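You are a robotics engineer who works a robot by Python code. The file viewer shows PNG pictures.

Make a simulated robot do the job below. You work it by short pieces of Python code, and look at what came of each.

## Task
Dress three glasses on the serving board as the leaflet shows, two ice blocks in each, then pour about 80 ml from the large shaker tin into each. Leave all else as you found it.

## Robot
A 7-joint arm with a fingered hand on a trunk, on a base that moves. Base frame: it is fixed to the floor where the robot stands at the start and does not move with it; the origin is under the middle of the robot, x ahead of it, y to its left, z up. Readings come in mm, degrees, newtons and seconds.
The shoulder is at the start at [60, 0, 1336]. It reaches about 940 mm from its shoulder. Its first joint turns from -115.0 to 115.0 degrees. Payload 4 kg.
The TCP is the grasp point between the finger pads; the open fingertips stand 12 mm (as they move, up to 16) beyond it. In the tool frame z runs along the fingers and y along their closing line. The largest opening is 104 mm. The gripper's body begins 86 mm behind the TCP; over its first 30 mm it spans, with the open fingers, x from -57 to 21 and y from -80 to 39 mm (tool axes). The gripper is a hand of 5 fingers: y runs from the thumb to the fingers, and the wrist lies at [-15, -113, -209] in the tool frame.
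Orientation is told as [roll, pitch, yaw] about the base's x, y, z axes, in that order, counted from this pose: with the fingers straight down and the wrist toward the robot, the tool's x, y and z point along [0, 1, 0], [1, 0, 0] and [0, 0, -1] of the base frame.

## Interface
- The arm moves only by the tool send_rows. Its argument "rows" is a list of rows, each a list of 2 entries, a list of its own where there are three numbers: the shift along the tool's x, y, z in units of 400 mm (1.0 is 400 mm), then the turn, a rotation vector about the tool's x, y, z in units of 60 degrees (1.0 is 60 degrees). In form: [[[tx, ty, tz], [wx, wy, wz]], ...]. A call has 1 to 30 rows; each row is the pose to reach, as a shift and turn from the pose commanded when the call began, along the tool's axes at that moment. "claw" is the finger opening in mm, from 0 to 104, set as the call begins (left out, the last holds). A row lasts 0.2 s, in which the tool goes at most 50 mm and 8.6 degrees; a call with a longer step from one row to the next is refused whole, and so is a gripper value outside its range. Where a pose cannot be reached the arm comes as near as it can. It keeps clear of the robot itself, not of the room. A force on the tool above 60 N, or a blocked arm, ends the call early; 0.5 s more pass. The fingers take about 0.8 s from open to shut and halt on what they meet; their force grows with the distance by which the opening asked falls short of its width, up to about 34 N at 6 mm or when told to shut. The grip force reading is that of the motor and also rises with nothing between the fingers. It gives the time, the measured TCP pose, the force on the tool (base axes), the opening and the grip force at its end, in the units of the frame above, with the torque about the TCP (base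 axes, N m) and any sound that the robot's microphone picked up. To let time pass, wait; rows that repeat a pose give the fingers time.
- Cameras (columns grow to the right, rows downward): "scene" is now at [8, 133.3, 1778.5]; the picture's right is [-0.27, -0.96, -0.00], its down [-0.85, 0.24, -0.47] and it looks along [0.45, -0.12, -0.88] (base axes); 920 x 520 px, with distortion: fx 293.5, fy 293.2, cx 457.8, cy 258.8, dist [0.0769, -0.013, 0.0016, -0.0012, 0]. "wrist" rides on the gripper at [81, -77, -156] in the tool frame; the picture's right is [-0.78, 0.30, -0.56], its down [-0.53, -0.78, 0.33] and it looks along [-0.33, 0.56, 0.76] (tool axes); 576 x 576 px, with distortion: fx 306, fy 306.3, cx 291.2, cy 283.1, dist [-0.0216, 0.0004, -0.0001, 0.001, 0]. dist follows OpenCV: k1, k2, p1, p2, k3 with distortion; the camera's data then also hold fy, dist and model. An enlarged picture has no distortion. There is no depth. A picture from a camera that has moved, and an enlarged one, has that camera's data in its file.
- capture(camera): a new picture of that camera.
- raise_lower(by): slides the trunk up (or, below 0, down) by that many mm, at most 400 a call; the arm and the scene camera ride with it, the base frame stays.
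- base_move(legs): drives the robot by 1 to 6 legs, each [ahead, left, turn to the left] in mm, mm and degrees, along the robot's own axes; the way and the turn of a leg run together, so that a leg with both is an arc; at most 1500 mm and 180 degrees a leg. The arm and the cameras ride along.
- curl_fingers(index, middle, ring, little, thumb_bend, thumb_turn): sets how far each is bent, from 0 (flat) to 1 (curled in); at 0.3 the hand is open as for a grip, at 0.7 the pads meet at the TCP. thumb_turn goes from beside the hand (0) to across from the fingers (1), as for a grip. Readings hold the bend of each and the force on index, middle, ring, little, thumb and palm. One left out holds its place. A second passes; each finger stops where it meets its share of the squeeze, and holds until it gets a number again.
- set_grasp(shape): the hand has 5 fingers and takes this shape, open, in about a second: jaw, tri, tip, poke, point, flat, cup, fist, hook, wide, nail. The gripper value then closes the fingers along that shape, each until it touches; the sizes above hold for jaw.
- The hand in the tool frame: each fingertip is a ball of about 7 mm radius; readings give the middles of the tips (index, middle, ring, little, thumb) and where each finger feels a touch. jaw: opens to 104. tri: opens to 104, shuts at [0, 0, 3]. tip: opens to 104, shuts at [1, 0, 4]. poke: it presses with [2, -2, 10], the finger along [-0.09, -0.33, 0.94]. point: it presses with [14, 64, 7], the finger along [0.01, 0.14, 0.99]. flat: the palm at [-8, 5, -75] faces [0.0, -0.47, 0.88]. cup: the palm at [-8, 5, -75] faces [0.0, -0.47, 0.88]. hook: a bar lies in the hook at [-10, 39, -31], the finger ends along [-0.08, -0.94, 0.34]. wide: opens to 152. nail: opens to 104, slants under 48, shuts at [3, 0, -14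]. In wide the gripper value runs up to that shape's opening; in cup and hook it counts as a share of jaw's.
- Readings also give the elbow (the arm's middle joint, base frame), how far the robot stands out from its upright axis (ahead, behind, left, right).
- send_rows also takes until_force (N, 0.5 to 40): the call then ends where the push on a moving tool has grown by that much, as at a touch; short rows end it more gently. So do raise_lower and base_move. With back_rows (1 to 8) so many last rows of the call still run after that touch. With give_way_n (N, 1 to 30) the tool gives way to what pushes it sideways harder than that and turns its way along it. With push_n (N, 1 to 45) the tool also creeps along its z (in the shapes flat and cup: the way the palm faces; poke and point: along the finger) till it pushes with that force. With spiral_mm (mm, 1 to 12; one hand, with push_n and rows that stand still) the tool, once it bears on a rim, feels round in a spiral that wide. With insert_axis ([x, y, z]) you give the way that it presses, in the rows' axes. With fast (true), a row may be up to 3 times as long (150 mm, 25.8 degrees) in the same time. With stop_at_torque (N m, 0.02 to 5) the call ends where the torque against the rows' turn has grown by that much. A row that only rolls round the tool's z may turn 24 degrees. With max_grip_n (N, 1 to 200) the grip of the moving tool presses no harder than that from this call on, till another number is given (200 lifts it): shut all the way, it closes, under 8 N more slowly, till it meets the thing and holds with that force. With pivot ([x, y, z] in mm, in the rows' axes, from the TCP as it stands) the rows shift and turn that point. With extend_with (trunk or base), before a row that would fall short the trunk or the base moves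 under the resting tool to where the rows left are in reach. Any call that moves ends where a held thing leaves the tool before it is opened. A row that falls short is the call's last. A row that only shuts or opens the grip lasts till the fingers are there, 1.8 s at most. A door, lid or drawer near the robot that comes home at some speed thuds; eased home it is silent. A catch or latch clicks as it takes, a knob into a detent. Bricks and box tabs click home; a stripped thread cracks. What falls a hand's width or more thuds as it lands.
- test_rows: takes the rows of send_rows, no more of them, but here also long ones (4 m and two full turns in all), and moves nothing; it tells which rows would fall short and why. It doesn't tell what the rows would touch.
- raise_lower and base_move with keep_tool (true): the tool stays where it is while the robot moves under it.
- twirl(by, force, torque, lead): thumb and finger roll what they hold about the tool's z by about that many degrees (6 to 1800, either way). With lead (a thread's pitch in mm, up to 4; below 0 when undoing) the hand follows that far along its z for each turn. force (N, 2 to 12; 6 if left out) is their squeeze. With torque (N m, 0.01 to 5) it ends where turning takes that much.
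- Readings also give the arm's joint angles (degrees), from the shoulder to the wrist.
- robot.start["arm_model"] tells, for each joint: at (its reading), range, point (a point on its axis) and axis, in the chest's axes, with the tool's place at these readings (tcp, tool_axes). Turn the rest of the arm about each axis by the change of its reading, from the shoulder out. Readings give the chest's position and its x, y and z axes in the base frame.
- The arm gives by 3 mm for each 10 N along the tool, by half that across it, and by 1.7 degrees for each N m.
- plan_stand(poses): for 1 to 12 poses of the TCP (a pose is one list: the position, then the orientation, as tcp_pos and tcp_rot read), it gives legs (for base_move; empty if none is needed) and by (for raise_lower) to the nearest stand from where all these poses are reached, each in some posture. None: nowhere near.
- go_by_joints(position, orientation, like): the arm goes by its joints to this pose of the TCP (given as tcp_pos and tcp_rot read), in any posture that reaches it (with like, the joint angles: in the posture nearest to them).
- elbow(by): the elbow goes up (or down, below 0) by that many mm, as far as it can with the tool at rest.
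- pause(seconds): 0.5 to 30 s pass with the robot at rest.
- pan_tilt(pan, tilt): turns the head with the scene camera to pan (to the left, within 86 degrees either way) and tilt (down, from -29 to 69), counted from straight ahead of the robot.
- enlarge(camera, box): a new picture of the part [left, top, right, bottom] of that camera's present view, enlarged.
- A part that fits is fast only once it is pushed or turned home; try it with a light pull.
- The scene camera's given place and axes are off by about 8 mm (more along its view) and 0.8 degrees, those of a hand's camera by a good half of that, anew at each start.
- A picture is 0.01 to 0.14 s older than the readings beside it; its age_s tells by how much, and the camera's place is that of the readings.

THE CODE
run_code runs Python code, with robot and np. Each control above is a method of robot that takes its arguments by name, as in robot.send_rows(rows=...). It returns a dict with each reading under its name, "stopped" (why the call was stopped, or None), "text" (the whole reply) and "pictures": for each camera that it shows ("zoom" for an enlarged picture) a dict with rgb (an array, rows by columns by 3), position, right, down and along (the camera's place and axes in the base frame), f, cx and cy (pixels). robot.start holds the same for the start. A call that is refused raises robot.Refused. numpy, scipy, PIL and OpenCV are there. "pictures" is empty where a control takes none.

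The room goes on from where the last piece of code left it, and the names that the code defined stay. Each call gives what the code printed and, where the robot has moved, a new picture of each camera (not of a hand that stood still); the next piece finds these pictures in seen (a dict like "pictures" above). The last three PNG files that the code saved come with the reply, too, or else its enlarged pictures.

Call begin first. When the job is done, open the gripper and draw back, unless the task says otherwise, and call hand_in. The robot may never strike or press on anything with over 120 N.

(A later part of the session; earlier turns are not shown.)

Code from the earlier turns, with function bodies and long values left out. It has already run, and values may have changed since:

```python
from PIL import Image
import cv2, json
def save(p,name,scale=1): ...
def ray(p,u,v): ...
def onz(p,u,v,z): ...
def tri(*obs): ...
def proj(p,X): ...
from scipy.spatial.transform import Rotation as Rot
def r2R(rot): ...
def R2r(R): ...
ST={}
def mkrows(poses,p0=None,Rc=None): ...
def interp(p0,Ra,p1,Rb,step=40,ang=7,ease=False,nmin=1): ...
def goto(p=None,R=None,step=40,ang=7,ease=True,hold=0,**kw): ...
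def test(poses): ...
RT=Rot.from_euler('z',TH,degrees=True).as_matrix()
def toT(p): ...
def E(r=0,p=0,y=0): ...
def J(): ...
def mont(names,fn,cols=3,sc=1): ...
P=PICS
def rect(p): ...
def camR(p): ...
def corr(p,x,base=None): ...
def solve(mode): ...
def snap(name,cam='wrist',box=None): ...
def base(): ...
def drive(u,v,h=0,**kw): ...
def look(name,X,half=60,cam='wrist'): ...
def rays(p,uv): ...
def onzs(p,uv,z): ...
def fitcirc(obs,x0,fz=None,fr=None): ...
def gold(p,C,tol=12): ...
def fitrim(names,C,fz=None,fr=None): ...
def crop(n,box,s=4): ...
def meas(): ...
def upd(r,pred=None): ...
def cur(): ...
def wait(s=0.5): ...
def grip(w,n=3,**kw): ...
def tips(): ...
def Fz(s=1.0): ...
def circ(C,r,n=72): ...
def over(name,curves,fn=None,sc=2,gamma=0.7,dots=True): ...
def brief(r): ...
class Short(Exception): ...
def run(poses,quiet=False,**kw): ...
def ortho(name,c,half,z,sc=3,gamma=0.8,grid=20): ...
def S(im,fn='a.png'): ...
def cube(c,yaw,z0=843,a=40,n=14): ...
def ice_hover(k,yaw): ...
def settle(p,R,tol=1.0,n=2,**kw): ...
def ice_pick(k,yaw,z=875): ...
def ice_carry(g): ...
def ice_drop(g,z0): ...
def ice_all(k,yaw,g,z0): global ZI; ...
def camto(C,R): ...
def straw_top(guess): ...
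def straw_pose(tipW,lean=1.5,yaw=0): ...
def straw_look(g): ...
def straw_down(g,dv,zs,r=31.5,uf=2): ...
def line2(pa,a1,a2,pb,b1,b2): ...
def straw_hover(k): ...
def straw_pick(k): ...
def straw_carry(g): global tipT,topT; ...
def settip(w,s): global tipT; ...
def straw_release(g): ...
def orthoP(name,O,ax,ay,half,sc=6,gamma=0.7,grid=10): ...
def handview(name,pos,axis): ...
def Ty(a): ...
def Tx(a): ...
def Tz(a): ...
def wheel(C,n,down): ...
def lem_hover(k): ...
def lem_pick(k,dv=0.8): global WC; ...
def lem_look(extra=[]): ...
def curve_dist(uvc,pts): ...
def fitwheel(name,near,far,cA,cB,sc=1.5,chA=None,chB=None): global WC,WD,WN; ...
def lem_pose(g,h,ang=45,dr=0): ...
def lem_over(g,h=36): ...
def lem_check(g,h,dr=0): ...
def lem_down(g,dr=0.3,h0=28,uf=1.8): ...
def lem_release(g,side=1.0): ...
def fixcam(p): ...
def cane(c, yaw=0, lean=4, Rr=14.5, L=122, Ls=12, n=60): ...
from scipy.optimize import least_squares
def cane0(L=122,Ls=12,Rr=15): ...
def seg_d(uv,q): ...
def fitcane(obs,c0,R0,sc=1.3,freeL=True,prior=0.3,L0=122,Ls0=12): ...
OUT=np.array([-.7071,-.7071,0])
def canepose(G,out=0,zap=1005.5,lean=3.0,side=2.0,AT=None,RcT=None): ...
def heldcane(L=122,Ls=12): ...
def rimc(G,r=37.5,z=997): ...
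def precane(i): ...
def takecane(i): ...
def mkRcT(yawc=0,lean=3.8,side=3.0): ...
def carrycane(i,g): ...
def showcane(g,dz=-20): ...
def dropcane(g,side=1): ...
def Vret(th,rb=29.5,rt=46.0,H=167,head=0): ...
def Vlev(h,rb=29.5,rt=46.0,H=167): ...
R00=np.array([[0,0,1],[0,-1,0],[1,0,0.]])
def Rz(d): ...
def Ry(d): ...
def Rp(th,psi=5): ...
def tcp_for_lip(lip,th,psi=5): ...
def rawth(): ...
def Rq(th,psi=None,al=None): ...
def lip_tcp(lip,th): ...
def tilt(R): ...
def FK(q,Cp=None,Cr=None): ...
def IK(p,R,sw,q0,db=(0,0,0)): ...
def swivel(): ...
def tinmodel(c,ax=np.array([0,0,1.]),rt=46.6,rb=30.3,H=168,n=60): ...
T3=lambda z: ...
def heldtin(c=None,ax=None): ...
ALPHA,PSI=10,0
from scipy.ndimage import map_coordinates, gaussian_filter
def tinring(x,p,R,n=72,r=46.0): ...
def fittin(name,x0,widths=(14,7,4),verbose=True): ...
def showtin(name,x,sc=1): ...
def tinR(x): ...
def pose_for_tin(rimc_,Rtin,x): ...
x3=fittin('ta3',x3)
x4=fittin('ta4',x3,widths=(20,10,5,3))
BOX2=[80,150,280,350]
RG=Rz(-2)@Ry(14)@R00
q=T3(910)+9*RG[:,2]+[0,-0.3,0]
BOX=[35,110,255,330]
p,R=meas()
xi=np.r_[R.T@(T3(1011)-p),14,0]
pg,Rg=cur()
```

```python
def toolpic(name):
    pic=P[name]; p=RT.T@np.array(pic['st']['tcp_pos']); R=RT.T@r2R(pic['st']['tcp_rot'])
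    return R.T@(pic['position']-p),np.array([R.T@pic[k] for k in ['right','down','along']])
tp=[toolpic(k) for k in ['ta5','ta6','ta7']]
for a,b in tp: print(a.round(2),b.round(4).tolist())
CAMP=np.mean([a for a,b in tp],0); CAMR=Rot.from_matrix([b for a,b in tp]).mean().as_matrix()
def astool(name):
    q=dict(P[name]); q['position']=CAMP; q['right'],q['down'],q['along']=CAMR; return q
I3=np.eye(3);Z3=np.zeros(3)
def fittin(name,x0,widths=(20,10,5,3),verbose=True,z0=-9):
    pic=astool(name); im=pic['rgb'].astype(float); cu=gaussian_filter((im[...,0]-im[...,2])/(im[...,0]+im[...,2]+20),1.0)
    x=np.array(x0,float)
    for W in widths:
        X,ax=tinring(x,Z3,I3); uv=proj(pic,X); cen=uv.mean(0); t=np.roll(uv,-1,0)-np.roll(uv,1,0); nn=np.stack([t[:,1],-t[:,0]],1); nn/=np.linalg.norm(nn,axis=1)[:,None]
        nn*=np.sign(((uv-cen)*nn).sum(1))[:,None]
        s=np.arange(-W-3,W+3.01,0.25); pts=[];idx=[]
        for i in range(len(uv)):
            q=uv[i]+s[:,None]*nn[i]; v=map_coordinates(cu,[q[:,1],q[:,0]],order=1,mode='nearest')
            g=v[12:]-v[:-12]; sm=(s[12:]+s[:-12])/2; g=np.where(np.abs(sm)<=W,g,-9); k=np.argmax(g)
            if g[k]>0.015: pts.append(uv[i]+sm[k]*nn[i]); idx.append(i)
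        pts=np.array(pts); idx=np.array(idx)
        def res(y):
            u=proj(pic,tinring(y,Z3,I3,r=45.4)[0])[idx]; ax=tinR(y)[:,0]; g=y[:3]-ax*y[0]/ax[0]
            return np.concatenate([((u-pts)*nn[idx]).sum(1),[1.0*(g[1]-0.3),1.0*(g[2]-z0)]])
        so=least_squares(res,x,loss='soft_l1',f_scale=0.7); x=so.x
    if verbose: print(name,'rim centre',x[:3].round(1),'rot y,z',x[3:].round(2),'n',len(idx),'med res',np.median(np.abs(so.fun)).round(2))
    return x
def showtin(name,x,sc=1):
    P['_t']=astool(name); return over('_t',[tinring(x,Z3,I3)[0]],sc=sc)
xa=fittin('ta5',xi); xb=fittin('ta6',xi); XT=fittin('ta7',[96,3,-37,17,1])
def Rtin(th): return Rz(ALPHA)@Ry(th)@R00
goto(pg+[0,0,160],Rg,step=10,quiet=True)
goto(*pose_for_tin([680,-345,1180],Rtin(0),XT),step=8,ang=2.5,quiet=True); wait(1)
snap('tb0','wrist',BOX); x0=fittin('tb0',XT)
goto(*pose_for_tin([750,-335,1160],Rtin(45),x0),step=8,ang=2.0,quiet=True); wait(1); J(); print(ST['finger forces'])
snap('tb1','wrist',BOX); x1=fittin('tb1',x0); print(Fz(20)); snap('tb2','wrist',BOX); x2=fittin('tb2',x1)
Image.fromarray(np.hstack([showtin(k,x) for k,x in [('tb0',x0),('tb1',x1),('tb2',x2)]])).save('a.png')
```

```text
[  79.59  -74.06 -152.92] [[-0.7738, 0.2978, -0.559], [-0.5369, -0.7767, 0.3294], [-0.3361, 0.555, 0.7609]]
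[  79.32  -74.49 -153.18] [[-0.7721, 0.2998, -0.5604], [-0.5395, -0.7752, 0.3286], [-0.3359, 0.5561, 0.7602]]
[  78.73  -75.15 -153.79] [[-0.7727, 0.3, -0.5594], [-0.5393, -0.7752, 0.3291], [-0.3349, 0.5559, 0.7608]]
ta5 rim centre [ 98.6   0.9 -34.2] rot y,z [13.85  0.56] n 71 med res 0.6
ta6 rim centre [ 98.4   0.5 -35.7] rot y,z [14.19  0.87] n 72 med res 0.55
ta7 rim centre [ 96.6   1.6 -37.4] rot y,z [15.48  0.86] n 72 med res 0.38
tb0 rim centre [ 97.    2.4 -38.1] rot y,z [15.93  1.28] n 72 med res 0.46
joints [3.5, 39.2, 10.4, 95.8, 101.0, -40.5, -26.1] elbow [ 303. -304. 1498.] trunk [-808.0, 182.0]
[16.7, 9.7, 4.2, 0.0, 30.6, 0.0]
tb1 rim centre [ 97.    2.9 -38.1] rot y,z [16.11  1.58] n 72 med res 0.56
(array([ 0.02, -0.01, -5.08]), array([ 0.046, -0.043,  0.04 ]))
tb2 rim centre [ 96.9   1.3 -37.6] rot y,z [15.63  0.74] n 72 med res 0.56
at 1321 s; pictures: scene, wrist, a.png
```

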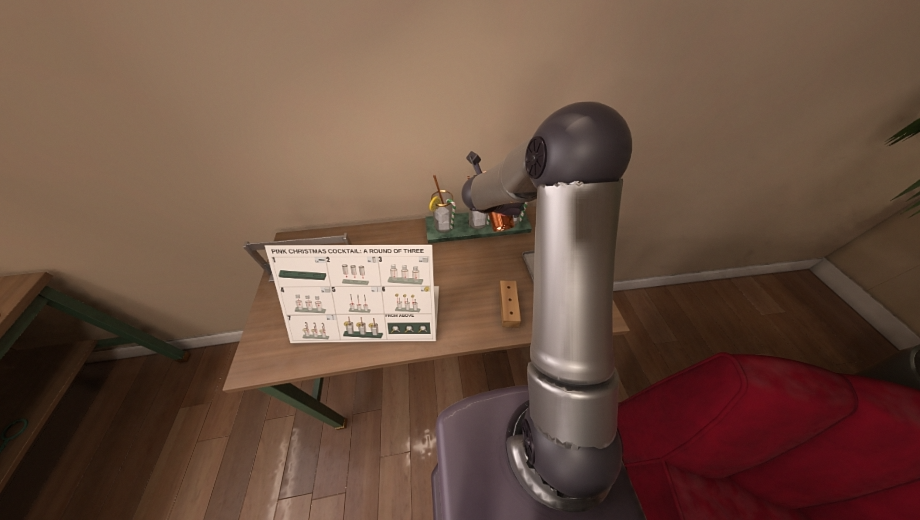

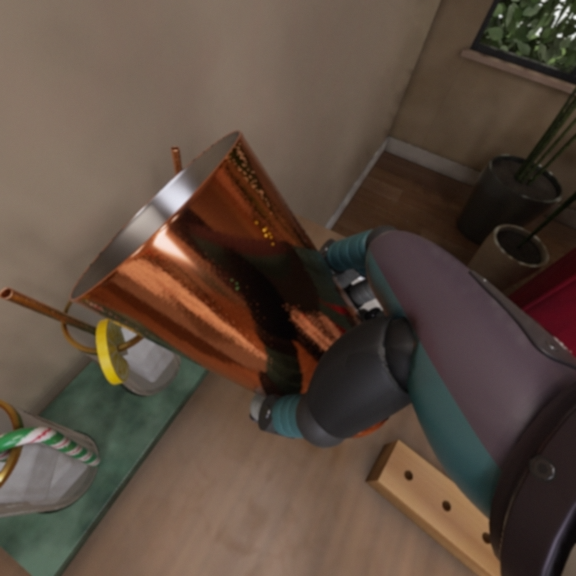

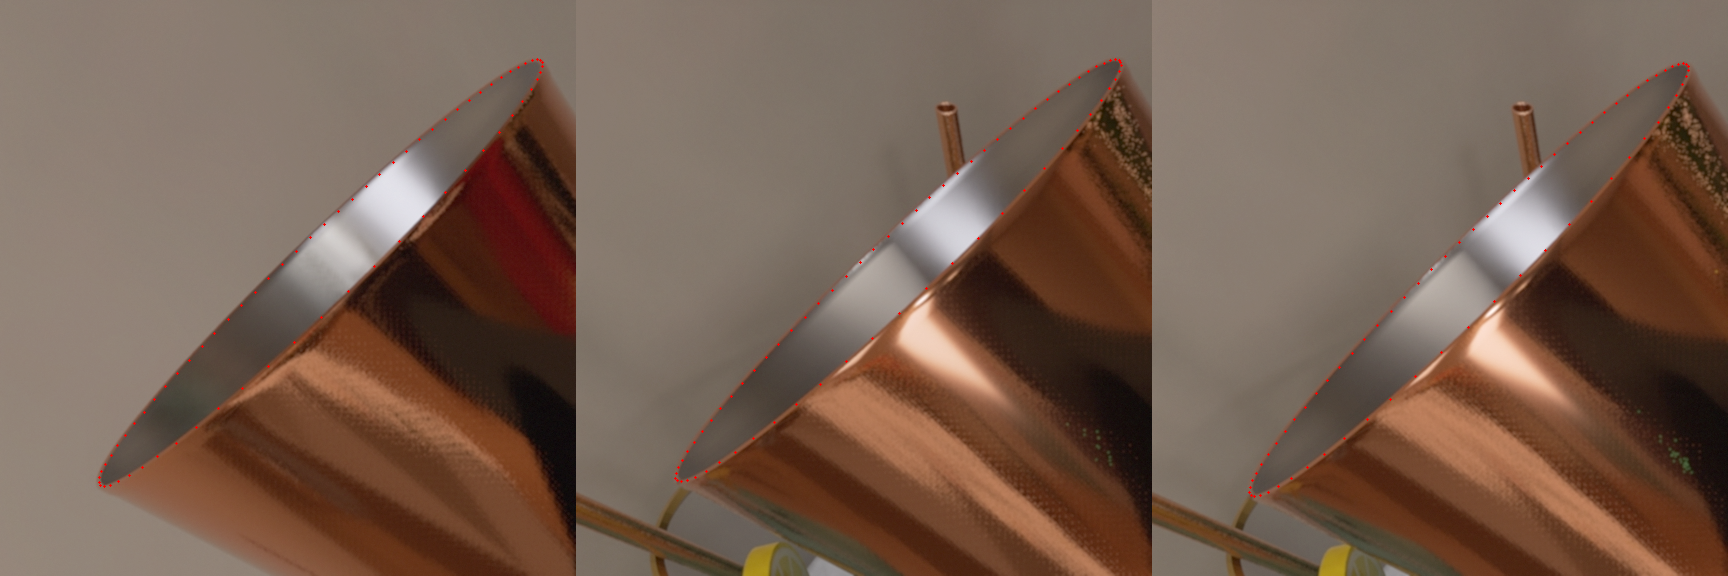

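```python
XT=(x1+x2)/2
TG=dict(rb=30.8,rt=45.4,H=169)
from scipy.optimize import brentq
print(Vlev(81.3,**TG),[(v,round(brentq(lambda t:Vret(t,**TG)-v,40,85),2)) for v in [300,250,220,140,60]])
GL=[np.array([845.0,-192.2,998.]),np.array([840.8,-325.4,998.]),np.array([842.0,-453.4,998.])]
STRAW=[(np.array([880,-182,998.]),np.array([885,-171,1064.])),(np.array([861,-299,998.]),np.array([856,-285,1064.])),(np.array([875,-464,998.]),np.array([876,-467,1068.]))]
def obst():
    O=[]
    for G,(s0,s1) in zip(GL,STRAW):
        O.append(np.c_[rimc(G,z=998),np.full(90,2)])
        d=np.array([-.72,.69,0]); a=np.linspace(0,2*np.pi,60)[:,None]
        O.append(np.c_[G+[0,0,-1]+37.3*d+26.5*(np.cos(a)*d+np.sin(a)*np.array([0,0,1.])),np.full(60,3.6)])
        c=cane(G+37.5*OUT+[0,0,6],-135); O.append(np.c_[c,np.full(len(c),5)])
        s=np.linspace(0,1,15)[:,None]; O.append(np.c_[s0+(s1-s0)*s,np.full(15,4)])
    return np.vstack(O)
OB=obst()
def lippose(lip,th,x=None):
    x=XT if x is None else x; Rt=Rtin(th); return pose_for_tin(np.array(lip,float)-46*Rt[:,2],Rt,x)
HAND=np.array([[6,39,4,8],[-11,39,4,8],[-28,39,0,8],[-42,38,-11,8],[0,-39,3,8],[8,48,-15,10],[-11,50,-13,10],[-28,48,-16,10],[0,-48,-16,11],[12,56,-38,11]])
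def clear(lip,th):
    Rt=Rtin(th); c=np.array(lip,float)-46*Rt[:,2]; d=(OB[:,:3]-c)@Rt; s=np.clip(-d[:,0],0,171); r=46.1-0.085*s
    dist=np.hypot(np.maximum(np.hypot(d[:,1],d[:,2])-r,0),-d[:,0]-s)-OB[:,3]
    p,R=lippose(lip,th); H=p+HAND[:,:3]@R.T
    dh=np.linalg.norm(OB[:,None,:3]-H[None],axis=2)-OB[:,3:]-HAND[None,:,3]
    return round(dist.min(),1),round(dh.min(),1)
for al in [10,20]:
  ALPHA=al
  for g in range(3):
    for dz in [30,38]:
        print(al,g,dz,[clear(GL[g]+[-2,-5,dz],t) for t in [52,58,64,70,78]])
```

```text
301.74536533161944 [(300, 64.54), (250, 67.37), (220, 69.01), (140, 73.49), (60, 78.65)]
10 0 30 [(np.float64(1.8), np.float64(35.1)), (np.float64(3.2), np.float64(38.7)), (np.float64(4.6), np.float64(42.7)), (np.float64(5.9), np.float64(46.7)), (np.float64(7.7), np.float64(51.9))]
10 0 38 [(np.float64(7.5), np.float64(36.9)), (np.float64(9.3), np.float64(41.3)), (np.float64(11.0), np.float64(45.1)), (np.float64(12.7), np.float64(49.4)), (np.float64(14.8), np.float64(55.7))]
10 1 30 [(np.float64(1.8), np.float64(38.3)), (np.float64(3.2), np.float64(41.8)), (np.float64(4.6), np.float64(45.5)), (np.float64(5.9), np.float64(48.9)), (np.float64(7.7), np.float64(53.9))]
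10 1 38 [(np.float64(7.5), np.float64(39.7)), (np.float64(9.3), np.float64(43.3)), (np.float64(11.0), np.float64(47.3)), (np.float64(12.7), np.float64(51.6)), (np.float64(14.8), np.float64(57.6))]
10 2 30 [(np.float64(1.8), np.float64(45.1)), (np.float64(3.2), np.float64(49.2)), (np.float64(4.6), np.float64(53.6)), (np.float64(5.9), np.float64(58.2)), (np.float64(7.7), np.float64(64.4))]
10 2 38 [(np.float64(7.5), np.float64(45.7)), (np.float64(9.3), np.float64(50.9)), (np.float64(11.0), np.float64(56.2)), (np.float64(12.7), np.float64(61.6)), (np.float64(14.8), np.float64(68.8))]
20 0 30 [(np.float64(-1.2), np.float64(18.9)), (np.float64(3.1), np.float64(22.9)), (np.float64(7.1), np.float64(26.7)), (np.float64(8.0), np.float64(30.7)), (np.float64(9.1), np.float64(37.0))]
20 0 38 [(np.float64(5.2), np.float64(21.0)), (np.float64(10.0), np.float64(24.6)), (np.float64(13.6), np.float64(29.0)), (np.float64(14.8), np.float64(34.0)), (np.float64(16.2), np.float64(41.5))]
20 1 30 [(np.float64(-1.2), np.float64(23.8)), (np.float64(3.1), np.float64(27.0)), (np.float64(7.1), np.float64(30.3)), (np.float64(8.0), np.float64(34.2)), (np.float64(9.1), np.float64(40.0))]
20 1 38 [(np.float64(5.2), np.float64(24.2)), (np.float64(10.0), np.float64(28.0)), (np.float64(13.6), np.float64(32.5)), (np.float64(14.8), np.float64(37.3)), (np.float64(16.2), np.float64(44.3))]
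20 2 30 [(np.float64(-1.2), np.float64(43.6)), (np.float64(3.1), np.float64(47.7)), (np.float64(7.1), np.float64(52.1)), (np.float64(8.0), np.float64(56.7)), (np.float64(9.1), np.float64(63.2))]
20 2 38 [(np.float64(5.2), np.float64(44.3)), (np.float64(10.0), np.float64(49.4)), (np.float64(13.6), np.float64(54.7)), (np.float64(14.8), np.float64(60.2)), (np.float64(16.2), np.float64(67.6))]
at 1321 s; pictures: none, as the robot has not moved
```

```python
ALPHA=15
LO=np.array([-1,-6,38.])
def tinstate(name='tc'):
    global XT
    snap(name,'wrist',BOX); x=fittin(name,XT,widths=(10,5,3),verbose=False); p,R=meas()
    ax=R@tinR(x)[:,0]; c=p+R@x[:3]; dn=np.array([0,0,-1.]); e=dn-ax*(dn@ax); e/=np.linalg.norm(e)
    th=np.degrees(np.arccos(ax[2])); print('tin tilt %.2f'%th,'lip',(c+46*e).round(1),'inhand',x.round(2)); return th,c+46*e,x
def viewpour(g,fn='a.png'):
    look('pv',GL[g]+[0,0,-25],95); p,R=cur(); Rt=R@tinR(XT)
    lip=tinstate()[1]
    Image.fromarray(over('pv',[rimc(GL[g]),np.array([lip+[0,0,-k] for k in range(0,101,4)])],sc=1.7)).save(fn)
g=0
goto(*lippose(GL[g]+[-45,-15,90],50),step=10,ang=2,quiet=True)
goto(*lippose(GL[g]+LO+[0,0,8],55),step=6,ang=1.5,quiet=True,hold=1); J(); wait(1)
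viewpour(g); look('ps',GL[g]+[0,0,-20],130,'scene'); Image.fromarray(P['ps']['rgb']).save('b.png')
```

```text
joints [-6.0, 57.4, 16.4, 71.5, 110.7, -54.9, -42.2] elbow [ 373. -260. 1414.] trunk [-808.0, 182.0]
tin tilt 55.35 lip [ 844.5 -198.6 1043.4] inhand [ 97.37   3.09 -37.7   15.85   1.65]
at 1330 s; pictures: scene, wrist, a.png, b.png
```

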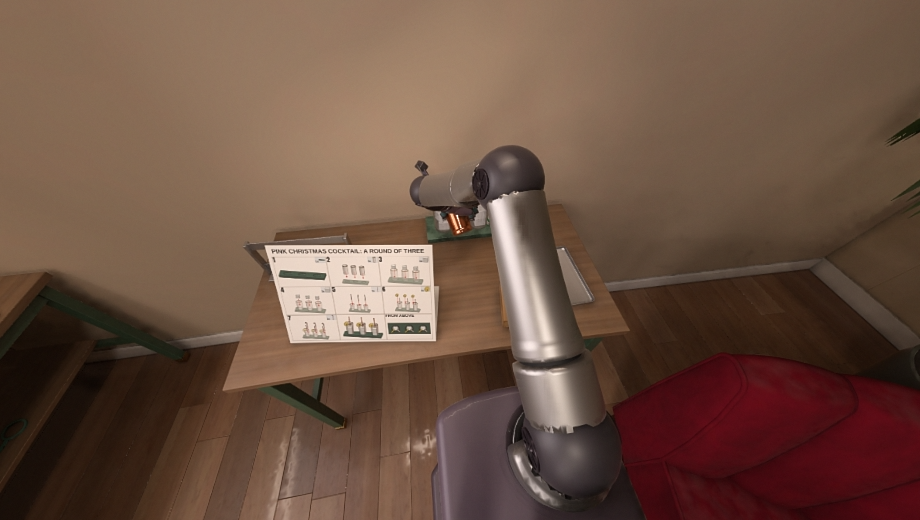

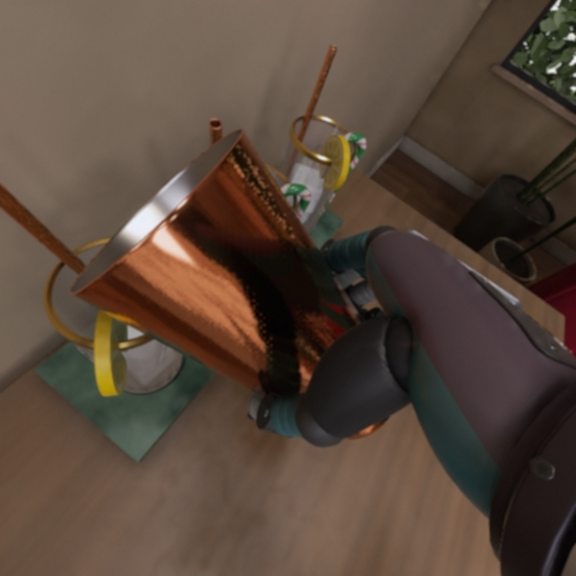

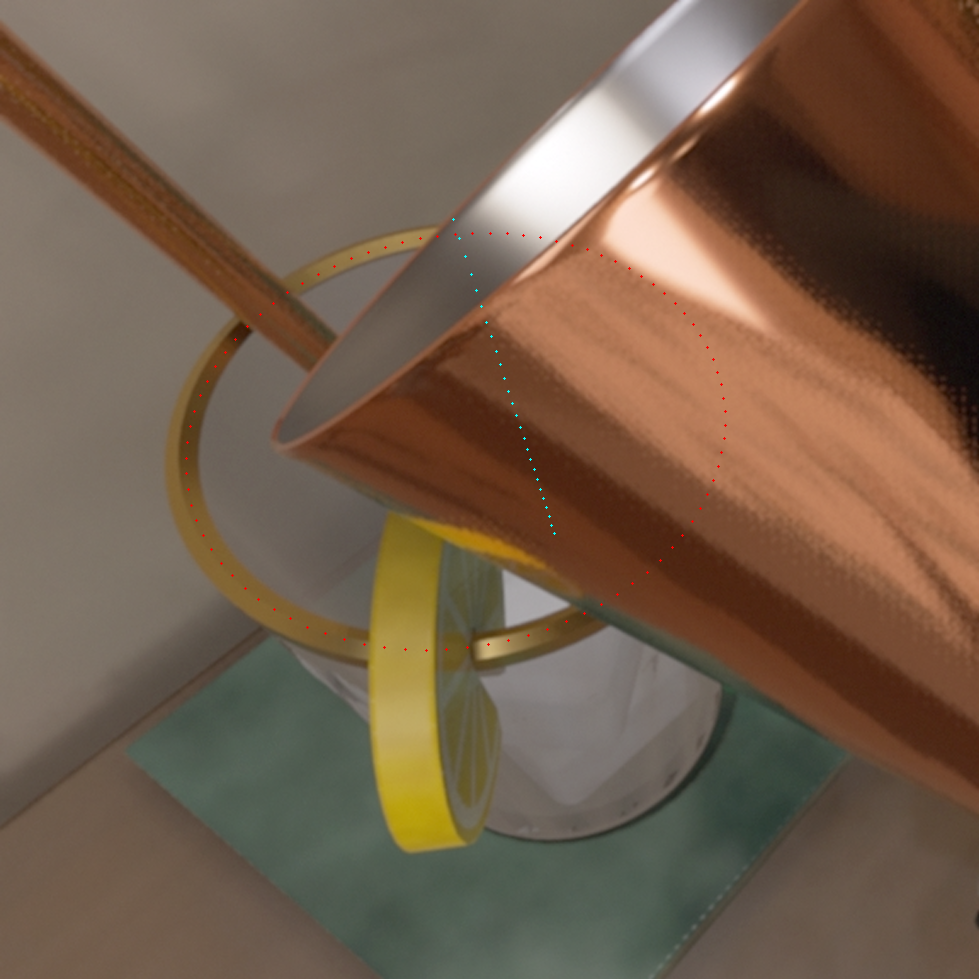

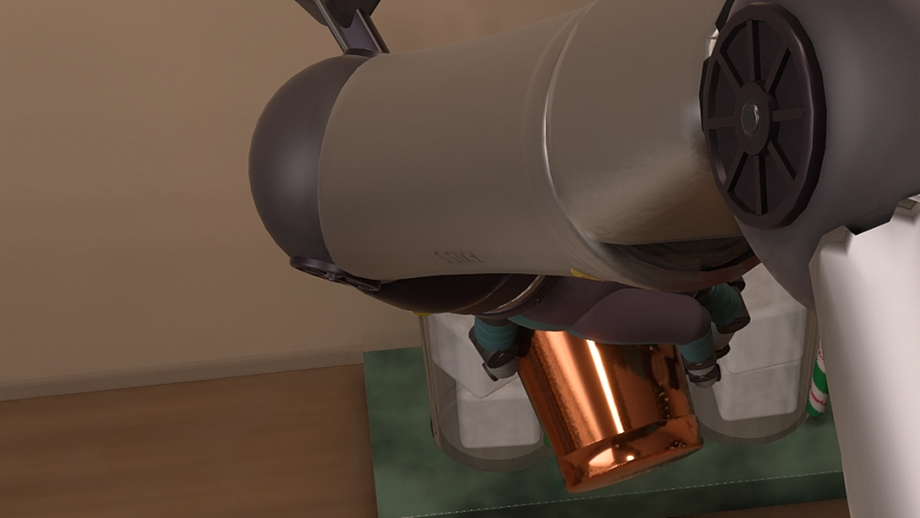

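```python
GL[0]=np.array([845.5,-191.0,998.])
XT=tinstate()[2]
goto(*lippose(GL[g]+LO,61.5),step=3,ang=1.0,quiet=True,hold=2); wait(1)
viewpour(g); print(Fz(3),ST.get('heard'))
look('ps',GL[g]+[0,0,-100],70,'scene'); Image.fromarray(P['ps']['rgb']).save('b.png')
```

```text
tin tilt 55.36 lip [ 844.5 -198.7 1043.5] inhand [ 97.36   3.12 -37.76  15.83   1.67]
tin tilt 61.78 lip [ 845.6 -197.1 1035.3] inhand [ 97.61   3.3  -37.37  15.62   1.78]
(array([-0.01, -0.05, -5.23]), array([ 0.014, -0.017,  0.03 ])) None
at 1336 s; pictures: scene, wrist, a.png, b.png
```

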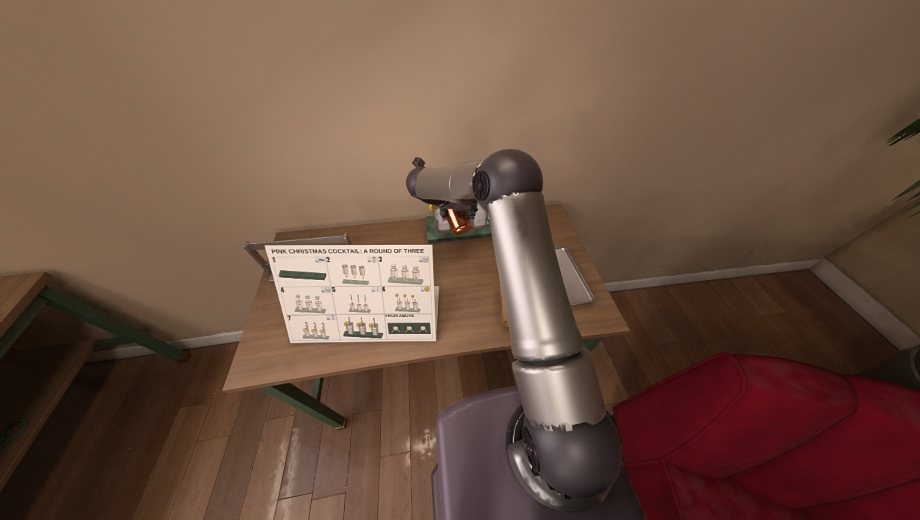

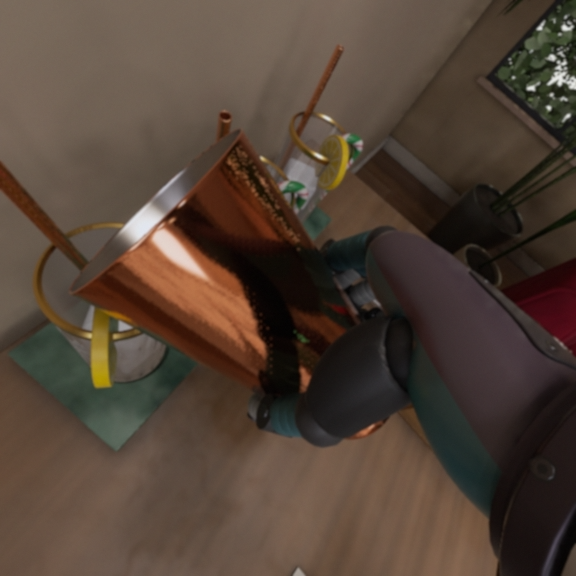

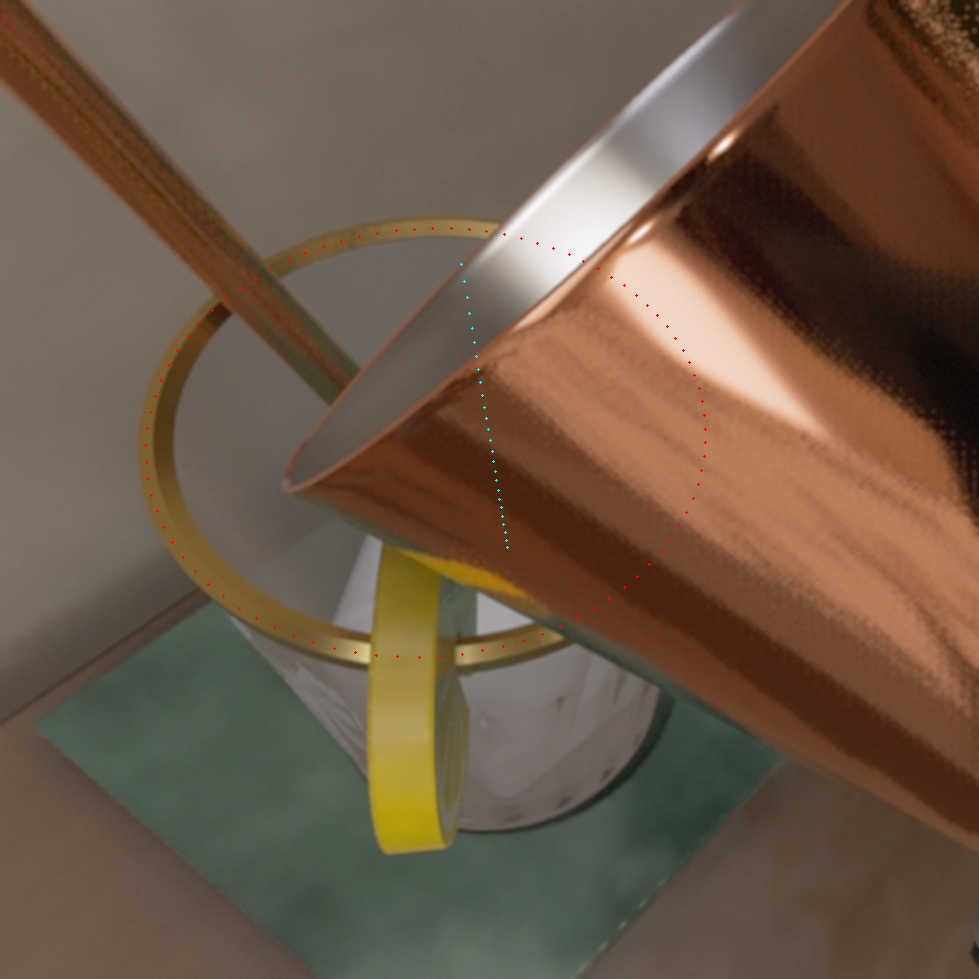

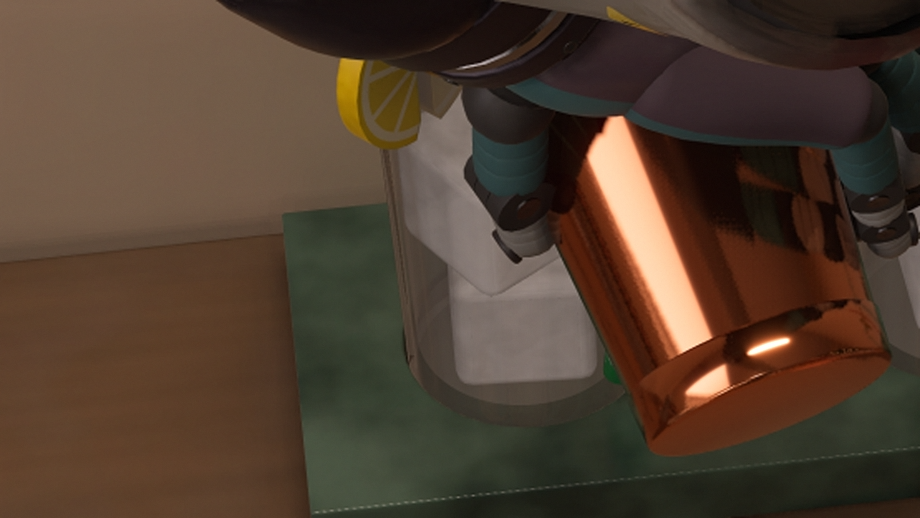

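```python
LOG=[]
def pour(g,th,back,hold=2.0,rate=0.7,weigh=15):
    global XT
    p0,R0=cur(); t0=np.degrees(np.arccos((R0@tinR(XT))[2,0]))
    n=max(3,int(np.ceil((th-t0)/rate)))
    ps=[lippose(GL[g]+LO,t0+(th-t0)*np.sin(np.pi/2*(i+1)/n)**1.0) for i in range(n)]
    r=run(ps+[ps[-1]],quiet=True); t1=ST['t']
    snap('pa','wrist'); a=tinstate('tc1'); 
    wait(max(0.5,hold-1.2)); snap('pb','wrist'); b=tinstate('tc2'); t2=ST['t']
    m=int(np.ceil((th-back)/2.0)); run([lippose(GL[g]+LO,th+(back-th)*(i+1)/m) for i in range(m)]+[lippose(GL[g]+LO,back)],quiet=True)
    wait(1); F=Fz(weigh)[0]; print('held',round(t2-t1,1),'s; weight',F,ST.pop('heard',None)); LOG.append((g,a[0],b[0],t2-t1,-F[2]))
    Image.fromarray(np.hstack([cv2.resize(P[k]['rgb'][120:440,0:320],None,fx=2.5,fy=2.5,interpolation=cv2.INTER_CUBIC) for k in ['pa','pb']])).save('a.png')
    look('ps',GL[g]+[0,0,-100],70,'scene'); Image.fromarray(P['ps']['rgb']).save('b.png')
XT=tinstate()[2]
pour(0,66.5,60)
```

```text
tin tilt 61.78 lip [ 845.6 -197.1 1035.4] inhand [ 97.61   3.38 -37.37  15.62   1.82]
tin tilt 66.64 lip [ 844.4 -197.1 1036.2] inhand [ 97.87   3.11 -37.07  15.25   1.84]
tin tilt 66.54 lip [ 844.7 -197.4 1036.1] inhand [ 97.9    3.4  -36.96  15.35   1.85]
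held 1.2 s; weight [ 0.04  0.01 -4.94] None
at 1357 s; pictures: scene, wrist, a.png, b.png
```

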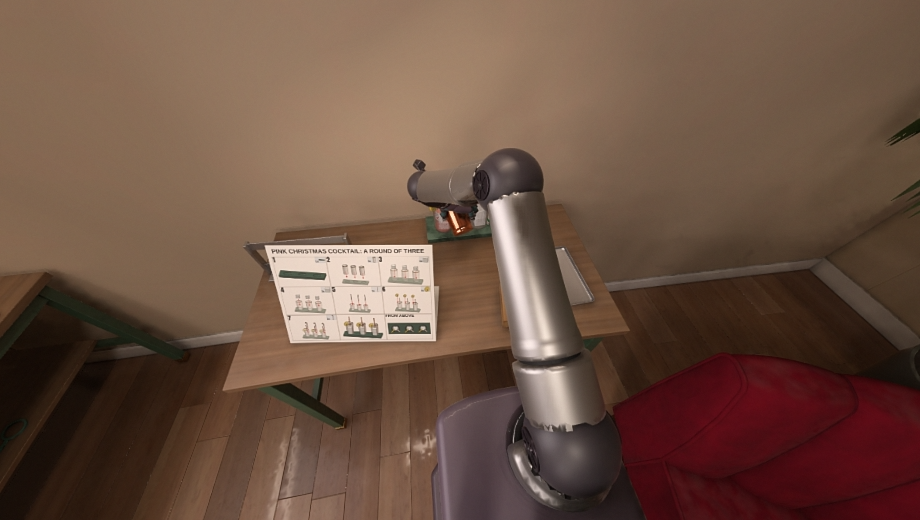

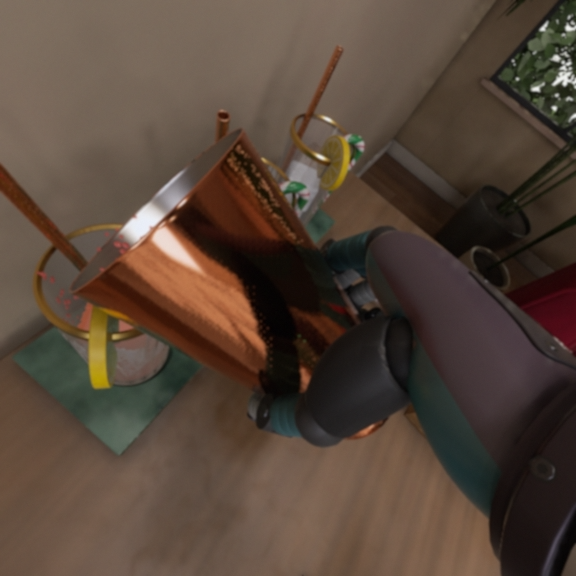

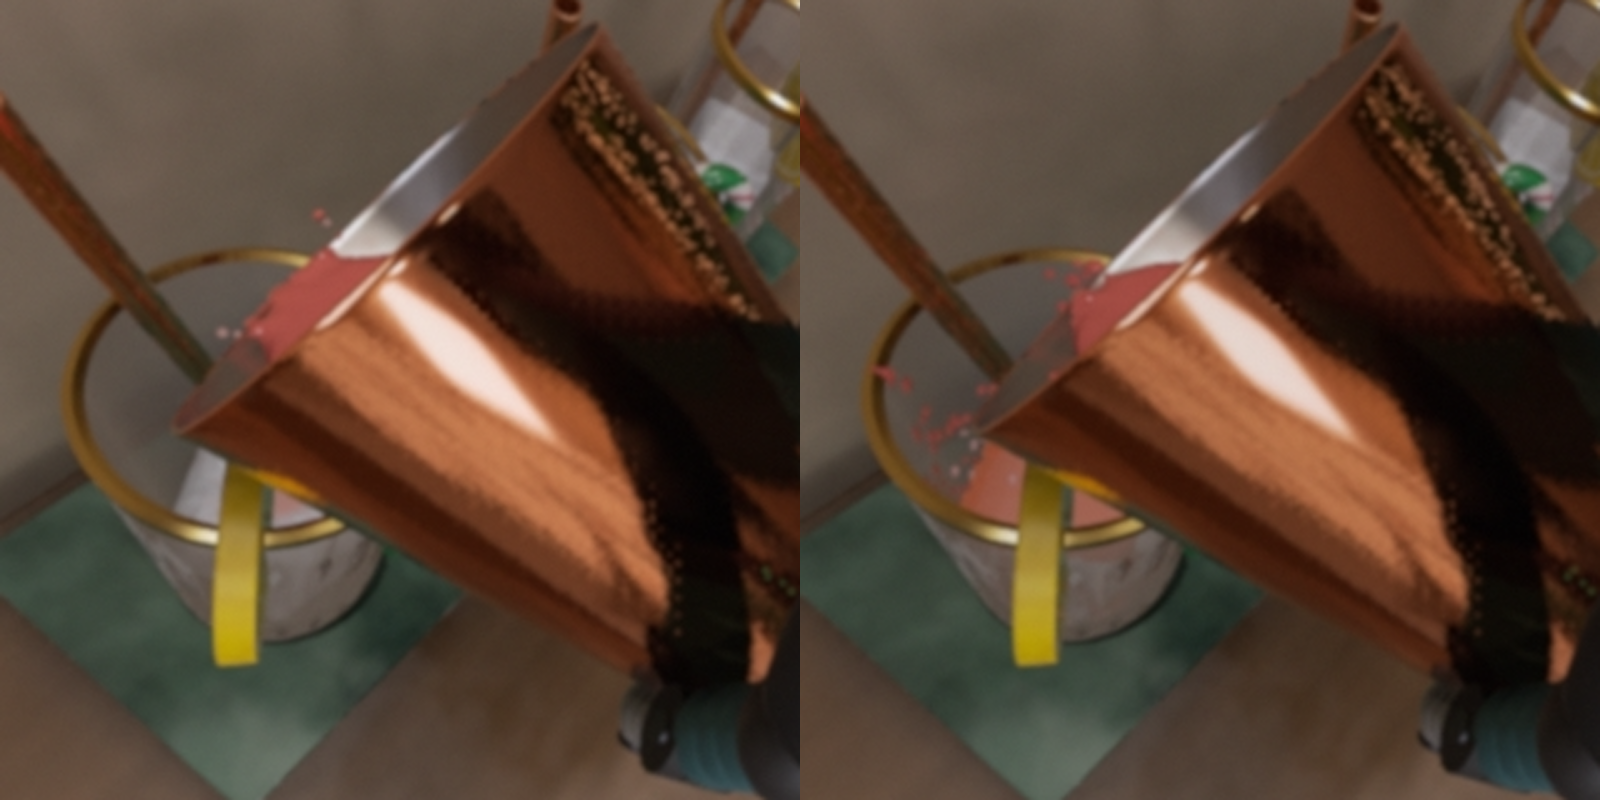

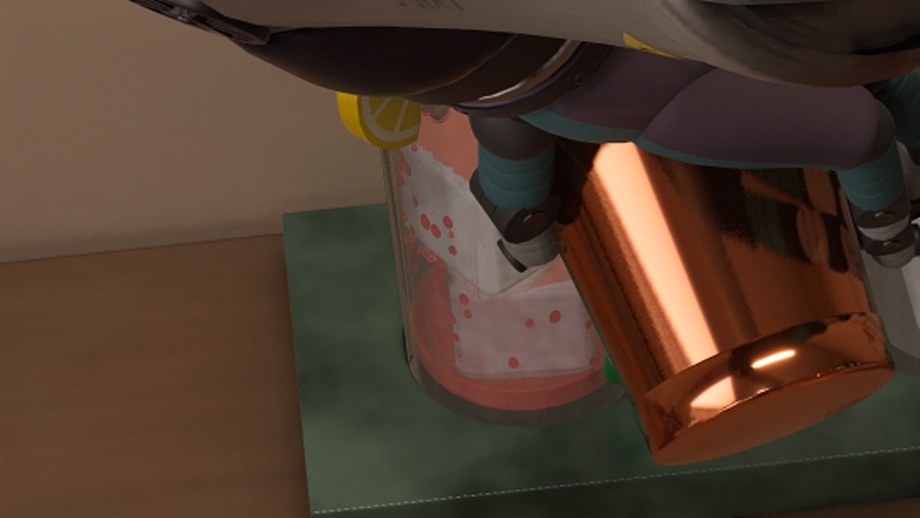

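```python
look('pv',GL[0]+[0,0,-40],110); Image.fromarray(over('pv',[],sc=1.7)).save('a.png')
look('ps',GL[0]+[0,0,-110],120,'scene'); Image.fromarray(over('ps',[],sc=1.4)).save('b.png')
print(Fz(20))
```

```text
(array([ 0.02, -0.03, -4.92]), array([-0.022, -0.001,  0.   ]))
at 1377 s; pictures: scene, wrist, a.png, b.png
```

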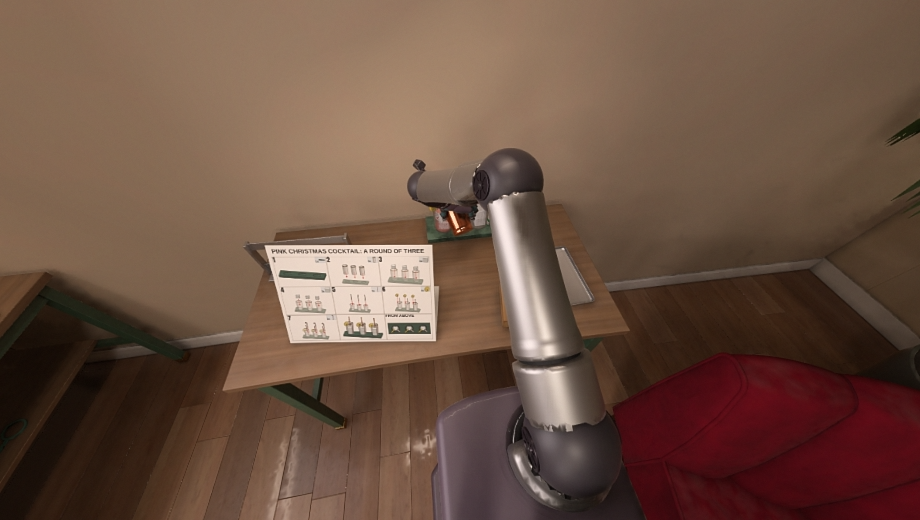

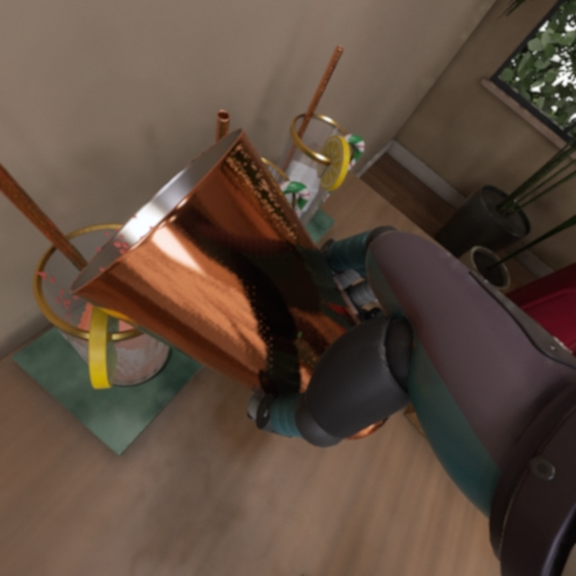

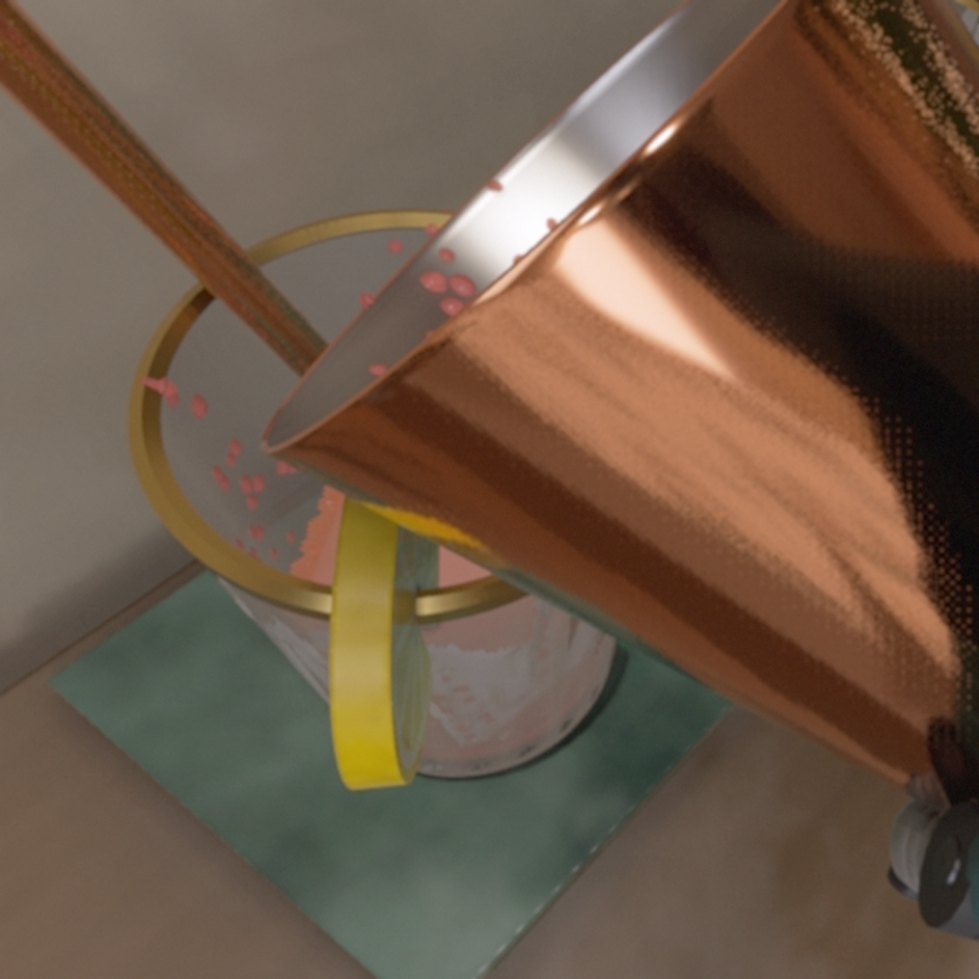

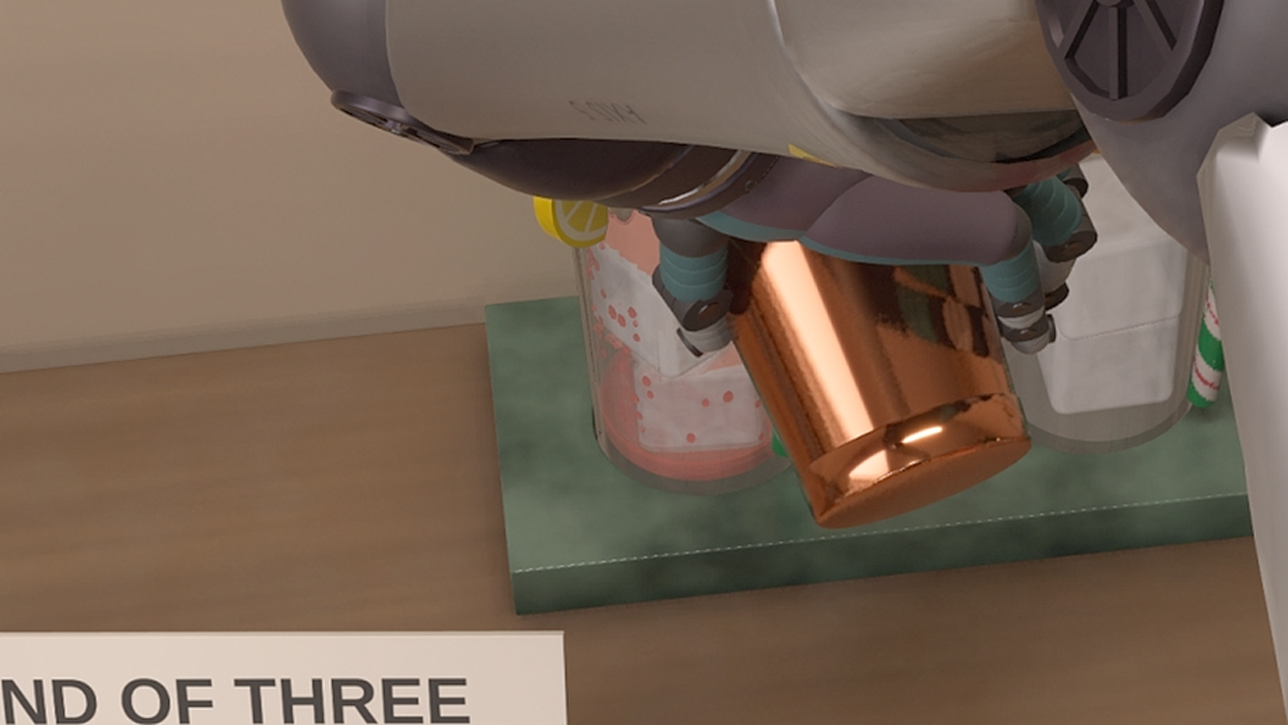

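```python
LO=np.array([0,-6,35.])
def pour(g,th0,th,back,hold=1.7,rate=0.3,weigh=25):
    global XT
    p0,R0=cur(); t0=np.degrees(np.arccos((R0@tinR(XT))[2,0]))
    n=max(2,int(np.ceil((th0-t0)/0.8))); ts=[t0+(th0-t0)*(1-np.cos(np.pi/2*(i+1)/n)*0.5-0.5*(1-(i+1)/n)) for i in range(n)]
    n=max(2,int(np.ceil((th-th0)/rate))); ts+=[th0+(th-th0)*(i+1)/n for i in range(n)]
    assert len(ts)<30
    ps=[lippose(GL[g]+LO,t) for t in ts]
    r=run(ps+[ps[-1]],quiet=True); t1=ST['t']
    snap('pa','wrist'); a=tinstate('tc1'); 
    wait(max(0.5,hold-0.9)); snap('pb','wrist'); b=tinstate('tc2'); t2=ST['t']
    m=int(np.ceil((th-back)/1.5)); run([lippose(GL[g]+LO,th+(back-th)*(i+1)/m) for i in range(m)]+[lippose(GL[g]+LO,back)],quiet=True)
    wait(1); F=Fz(weigh)[0]; print('held',round(t2-t1,1),'s; weight',F,ST.pop('heard',None)); LOG.append((g,a[0],b[0],t2-t1,-F[2]))
    Image.fromarray(np.hstack([cv2.resize(P[k]['rgb'][120:440,0:320],None,fx=2.5,fy=2.5,interpolation=cv2.INTER_CUBIC) for k in ['pa','pb']])).save('a.png')
    look('ps',GL[g]+[0,0,-100],90,'scene'); Image.fromarray(P['ps']['rgb']).save('b.png')
XT=tinstate()[2]; XT[3]-=0.3
print(clear(GL[0]+LO,62),clear(GL[0]+LO,70))
pour(0,65.5,69.9,63)
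```

```text
tin tilt 60.08 lip [ 844.  -198.1 1034.3] inhand [ 97.57   3.54 -37.69  15.79   1.93]
(np.float64(8.9), np.float64(32.6)) (np.float64(10.9), np.float64(38.3))
tin tilt 70.27 lip [ 844.6 -193.9 1035.7] inhand [ 97.85   2.11 -38.35  15.13   1.95]
tin tilt 70.29 lip [ 843.7 -192.8 1037.2] inhand [ 97.65   0.87 -39.74  15.1    2.05]
held 1.2 s; weight [-0.05 -0.03 -4.31] None
at 1411 s; pictures: scene, wrist, a.png, b.png
```

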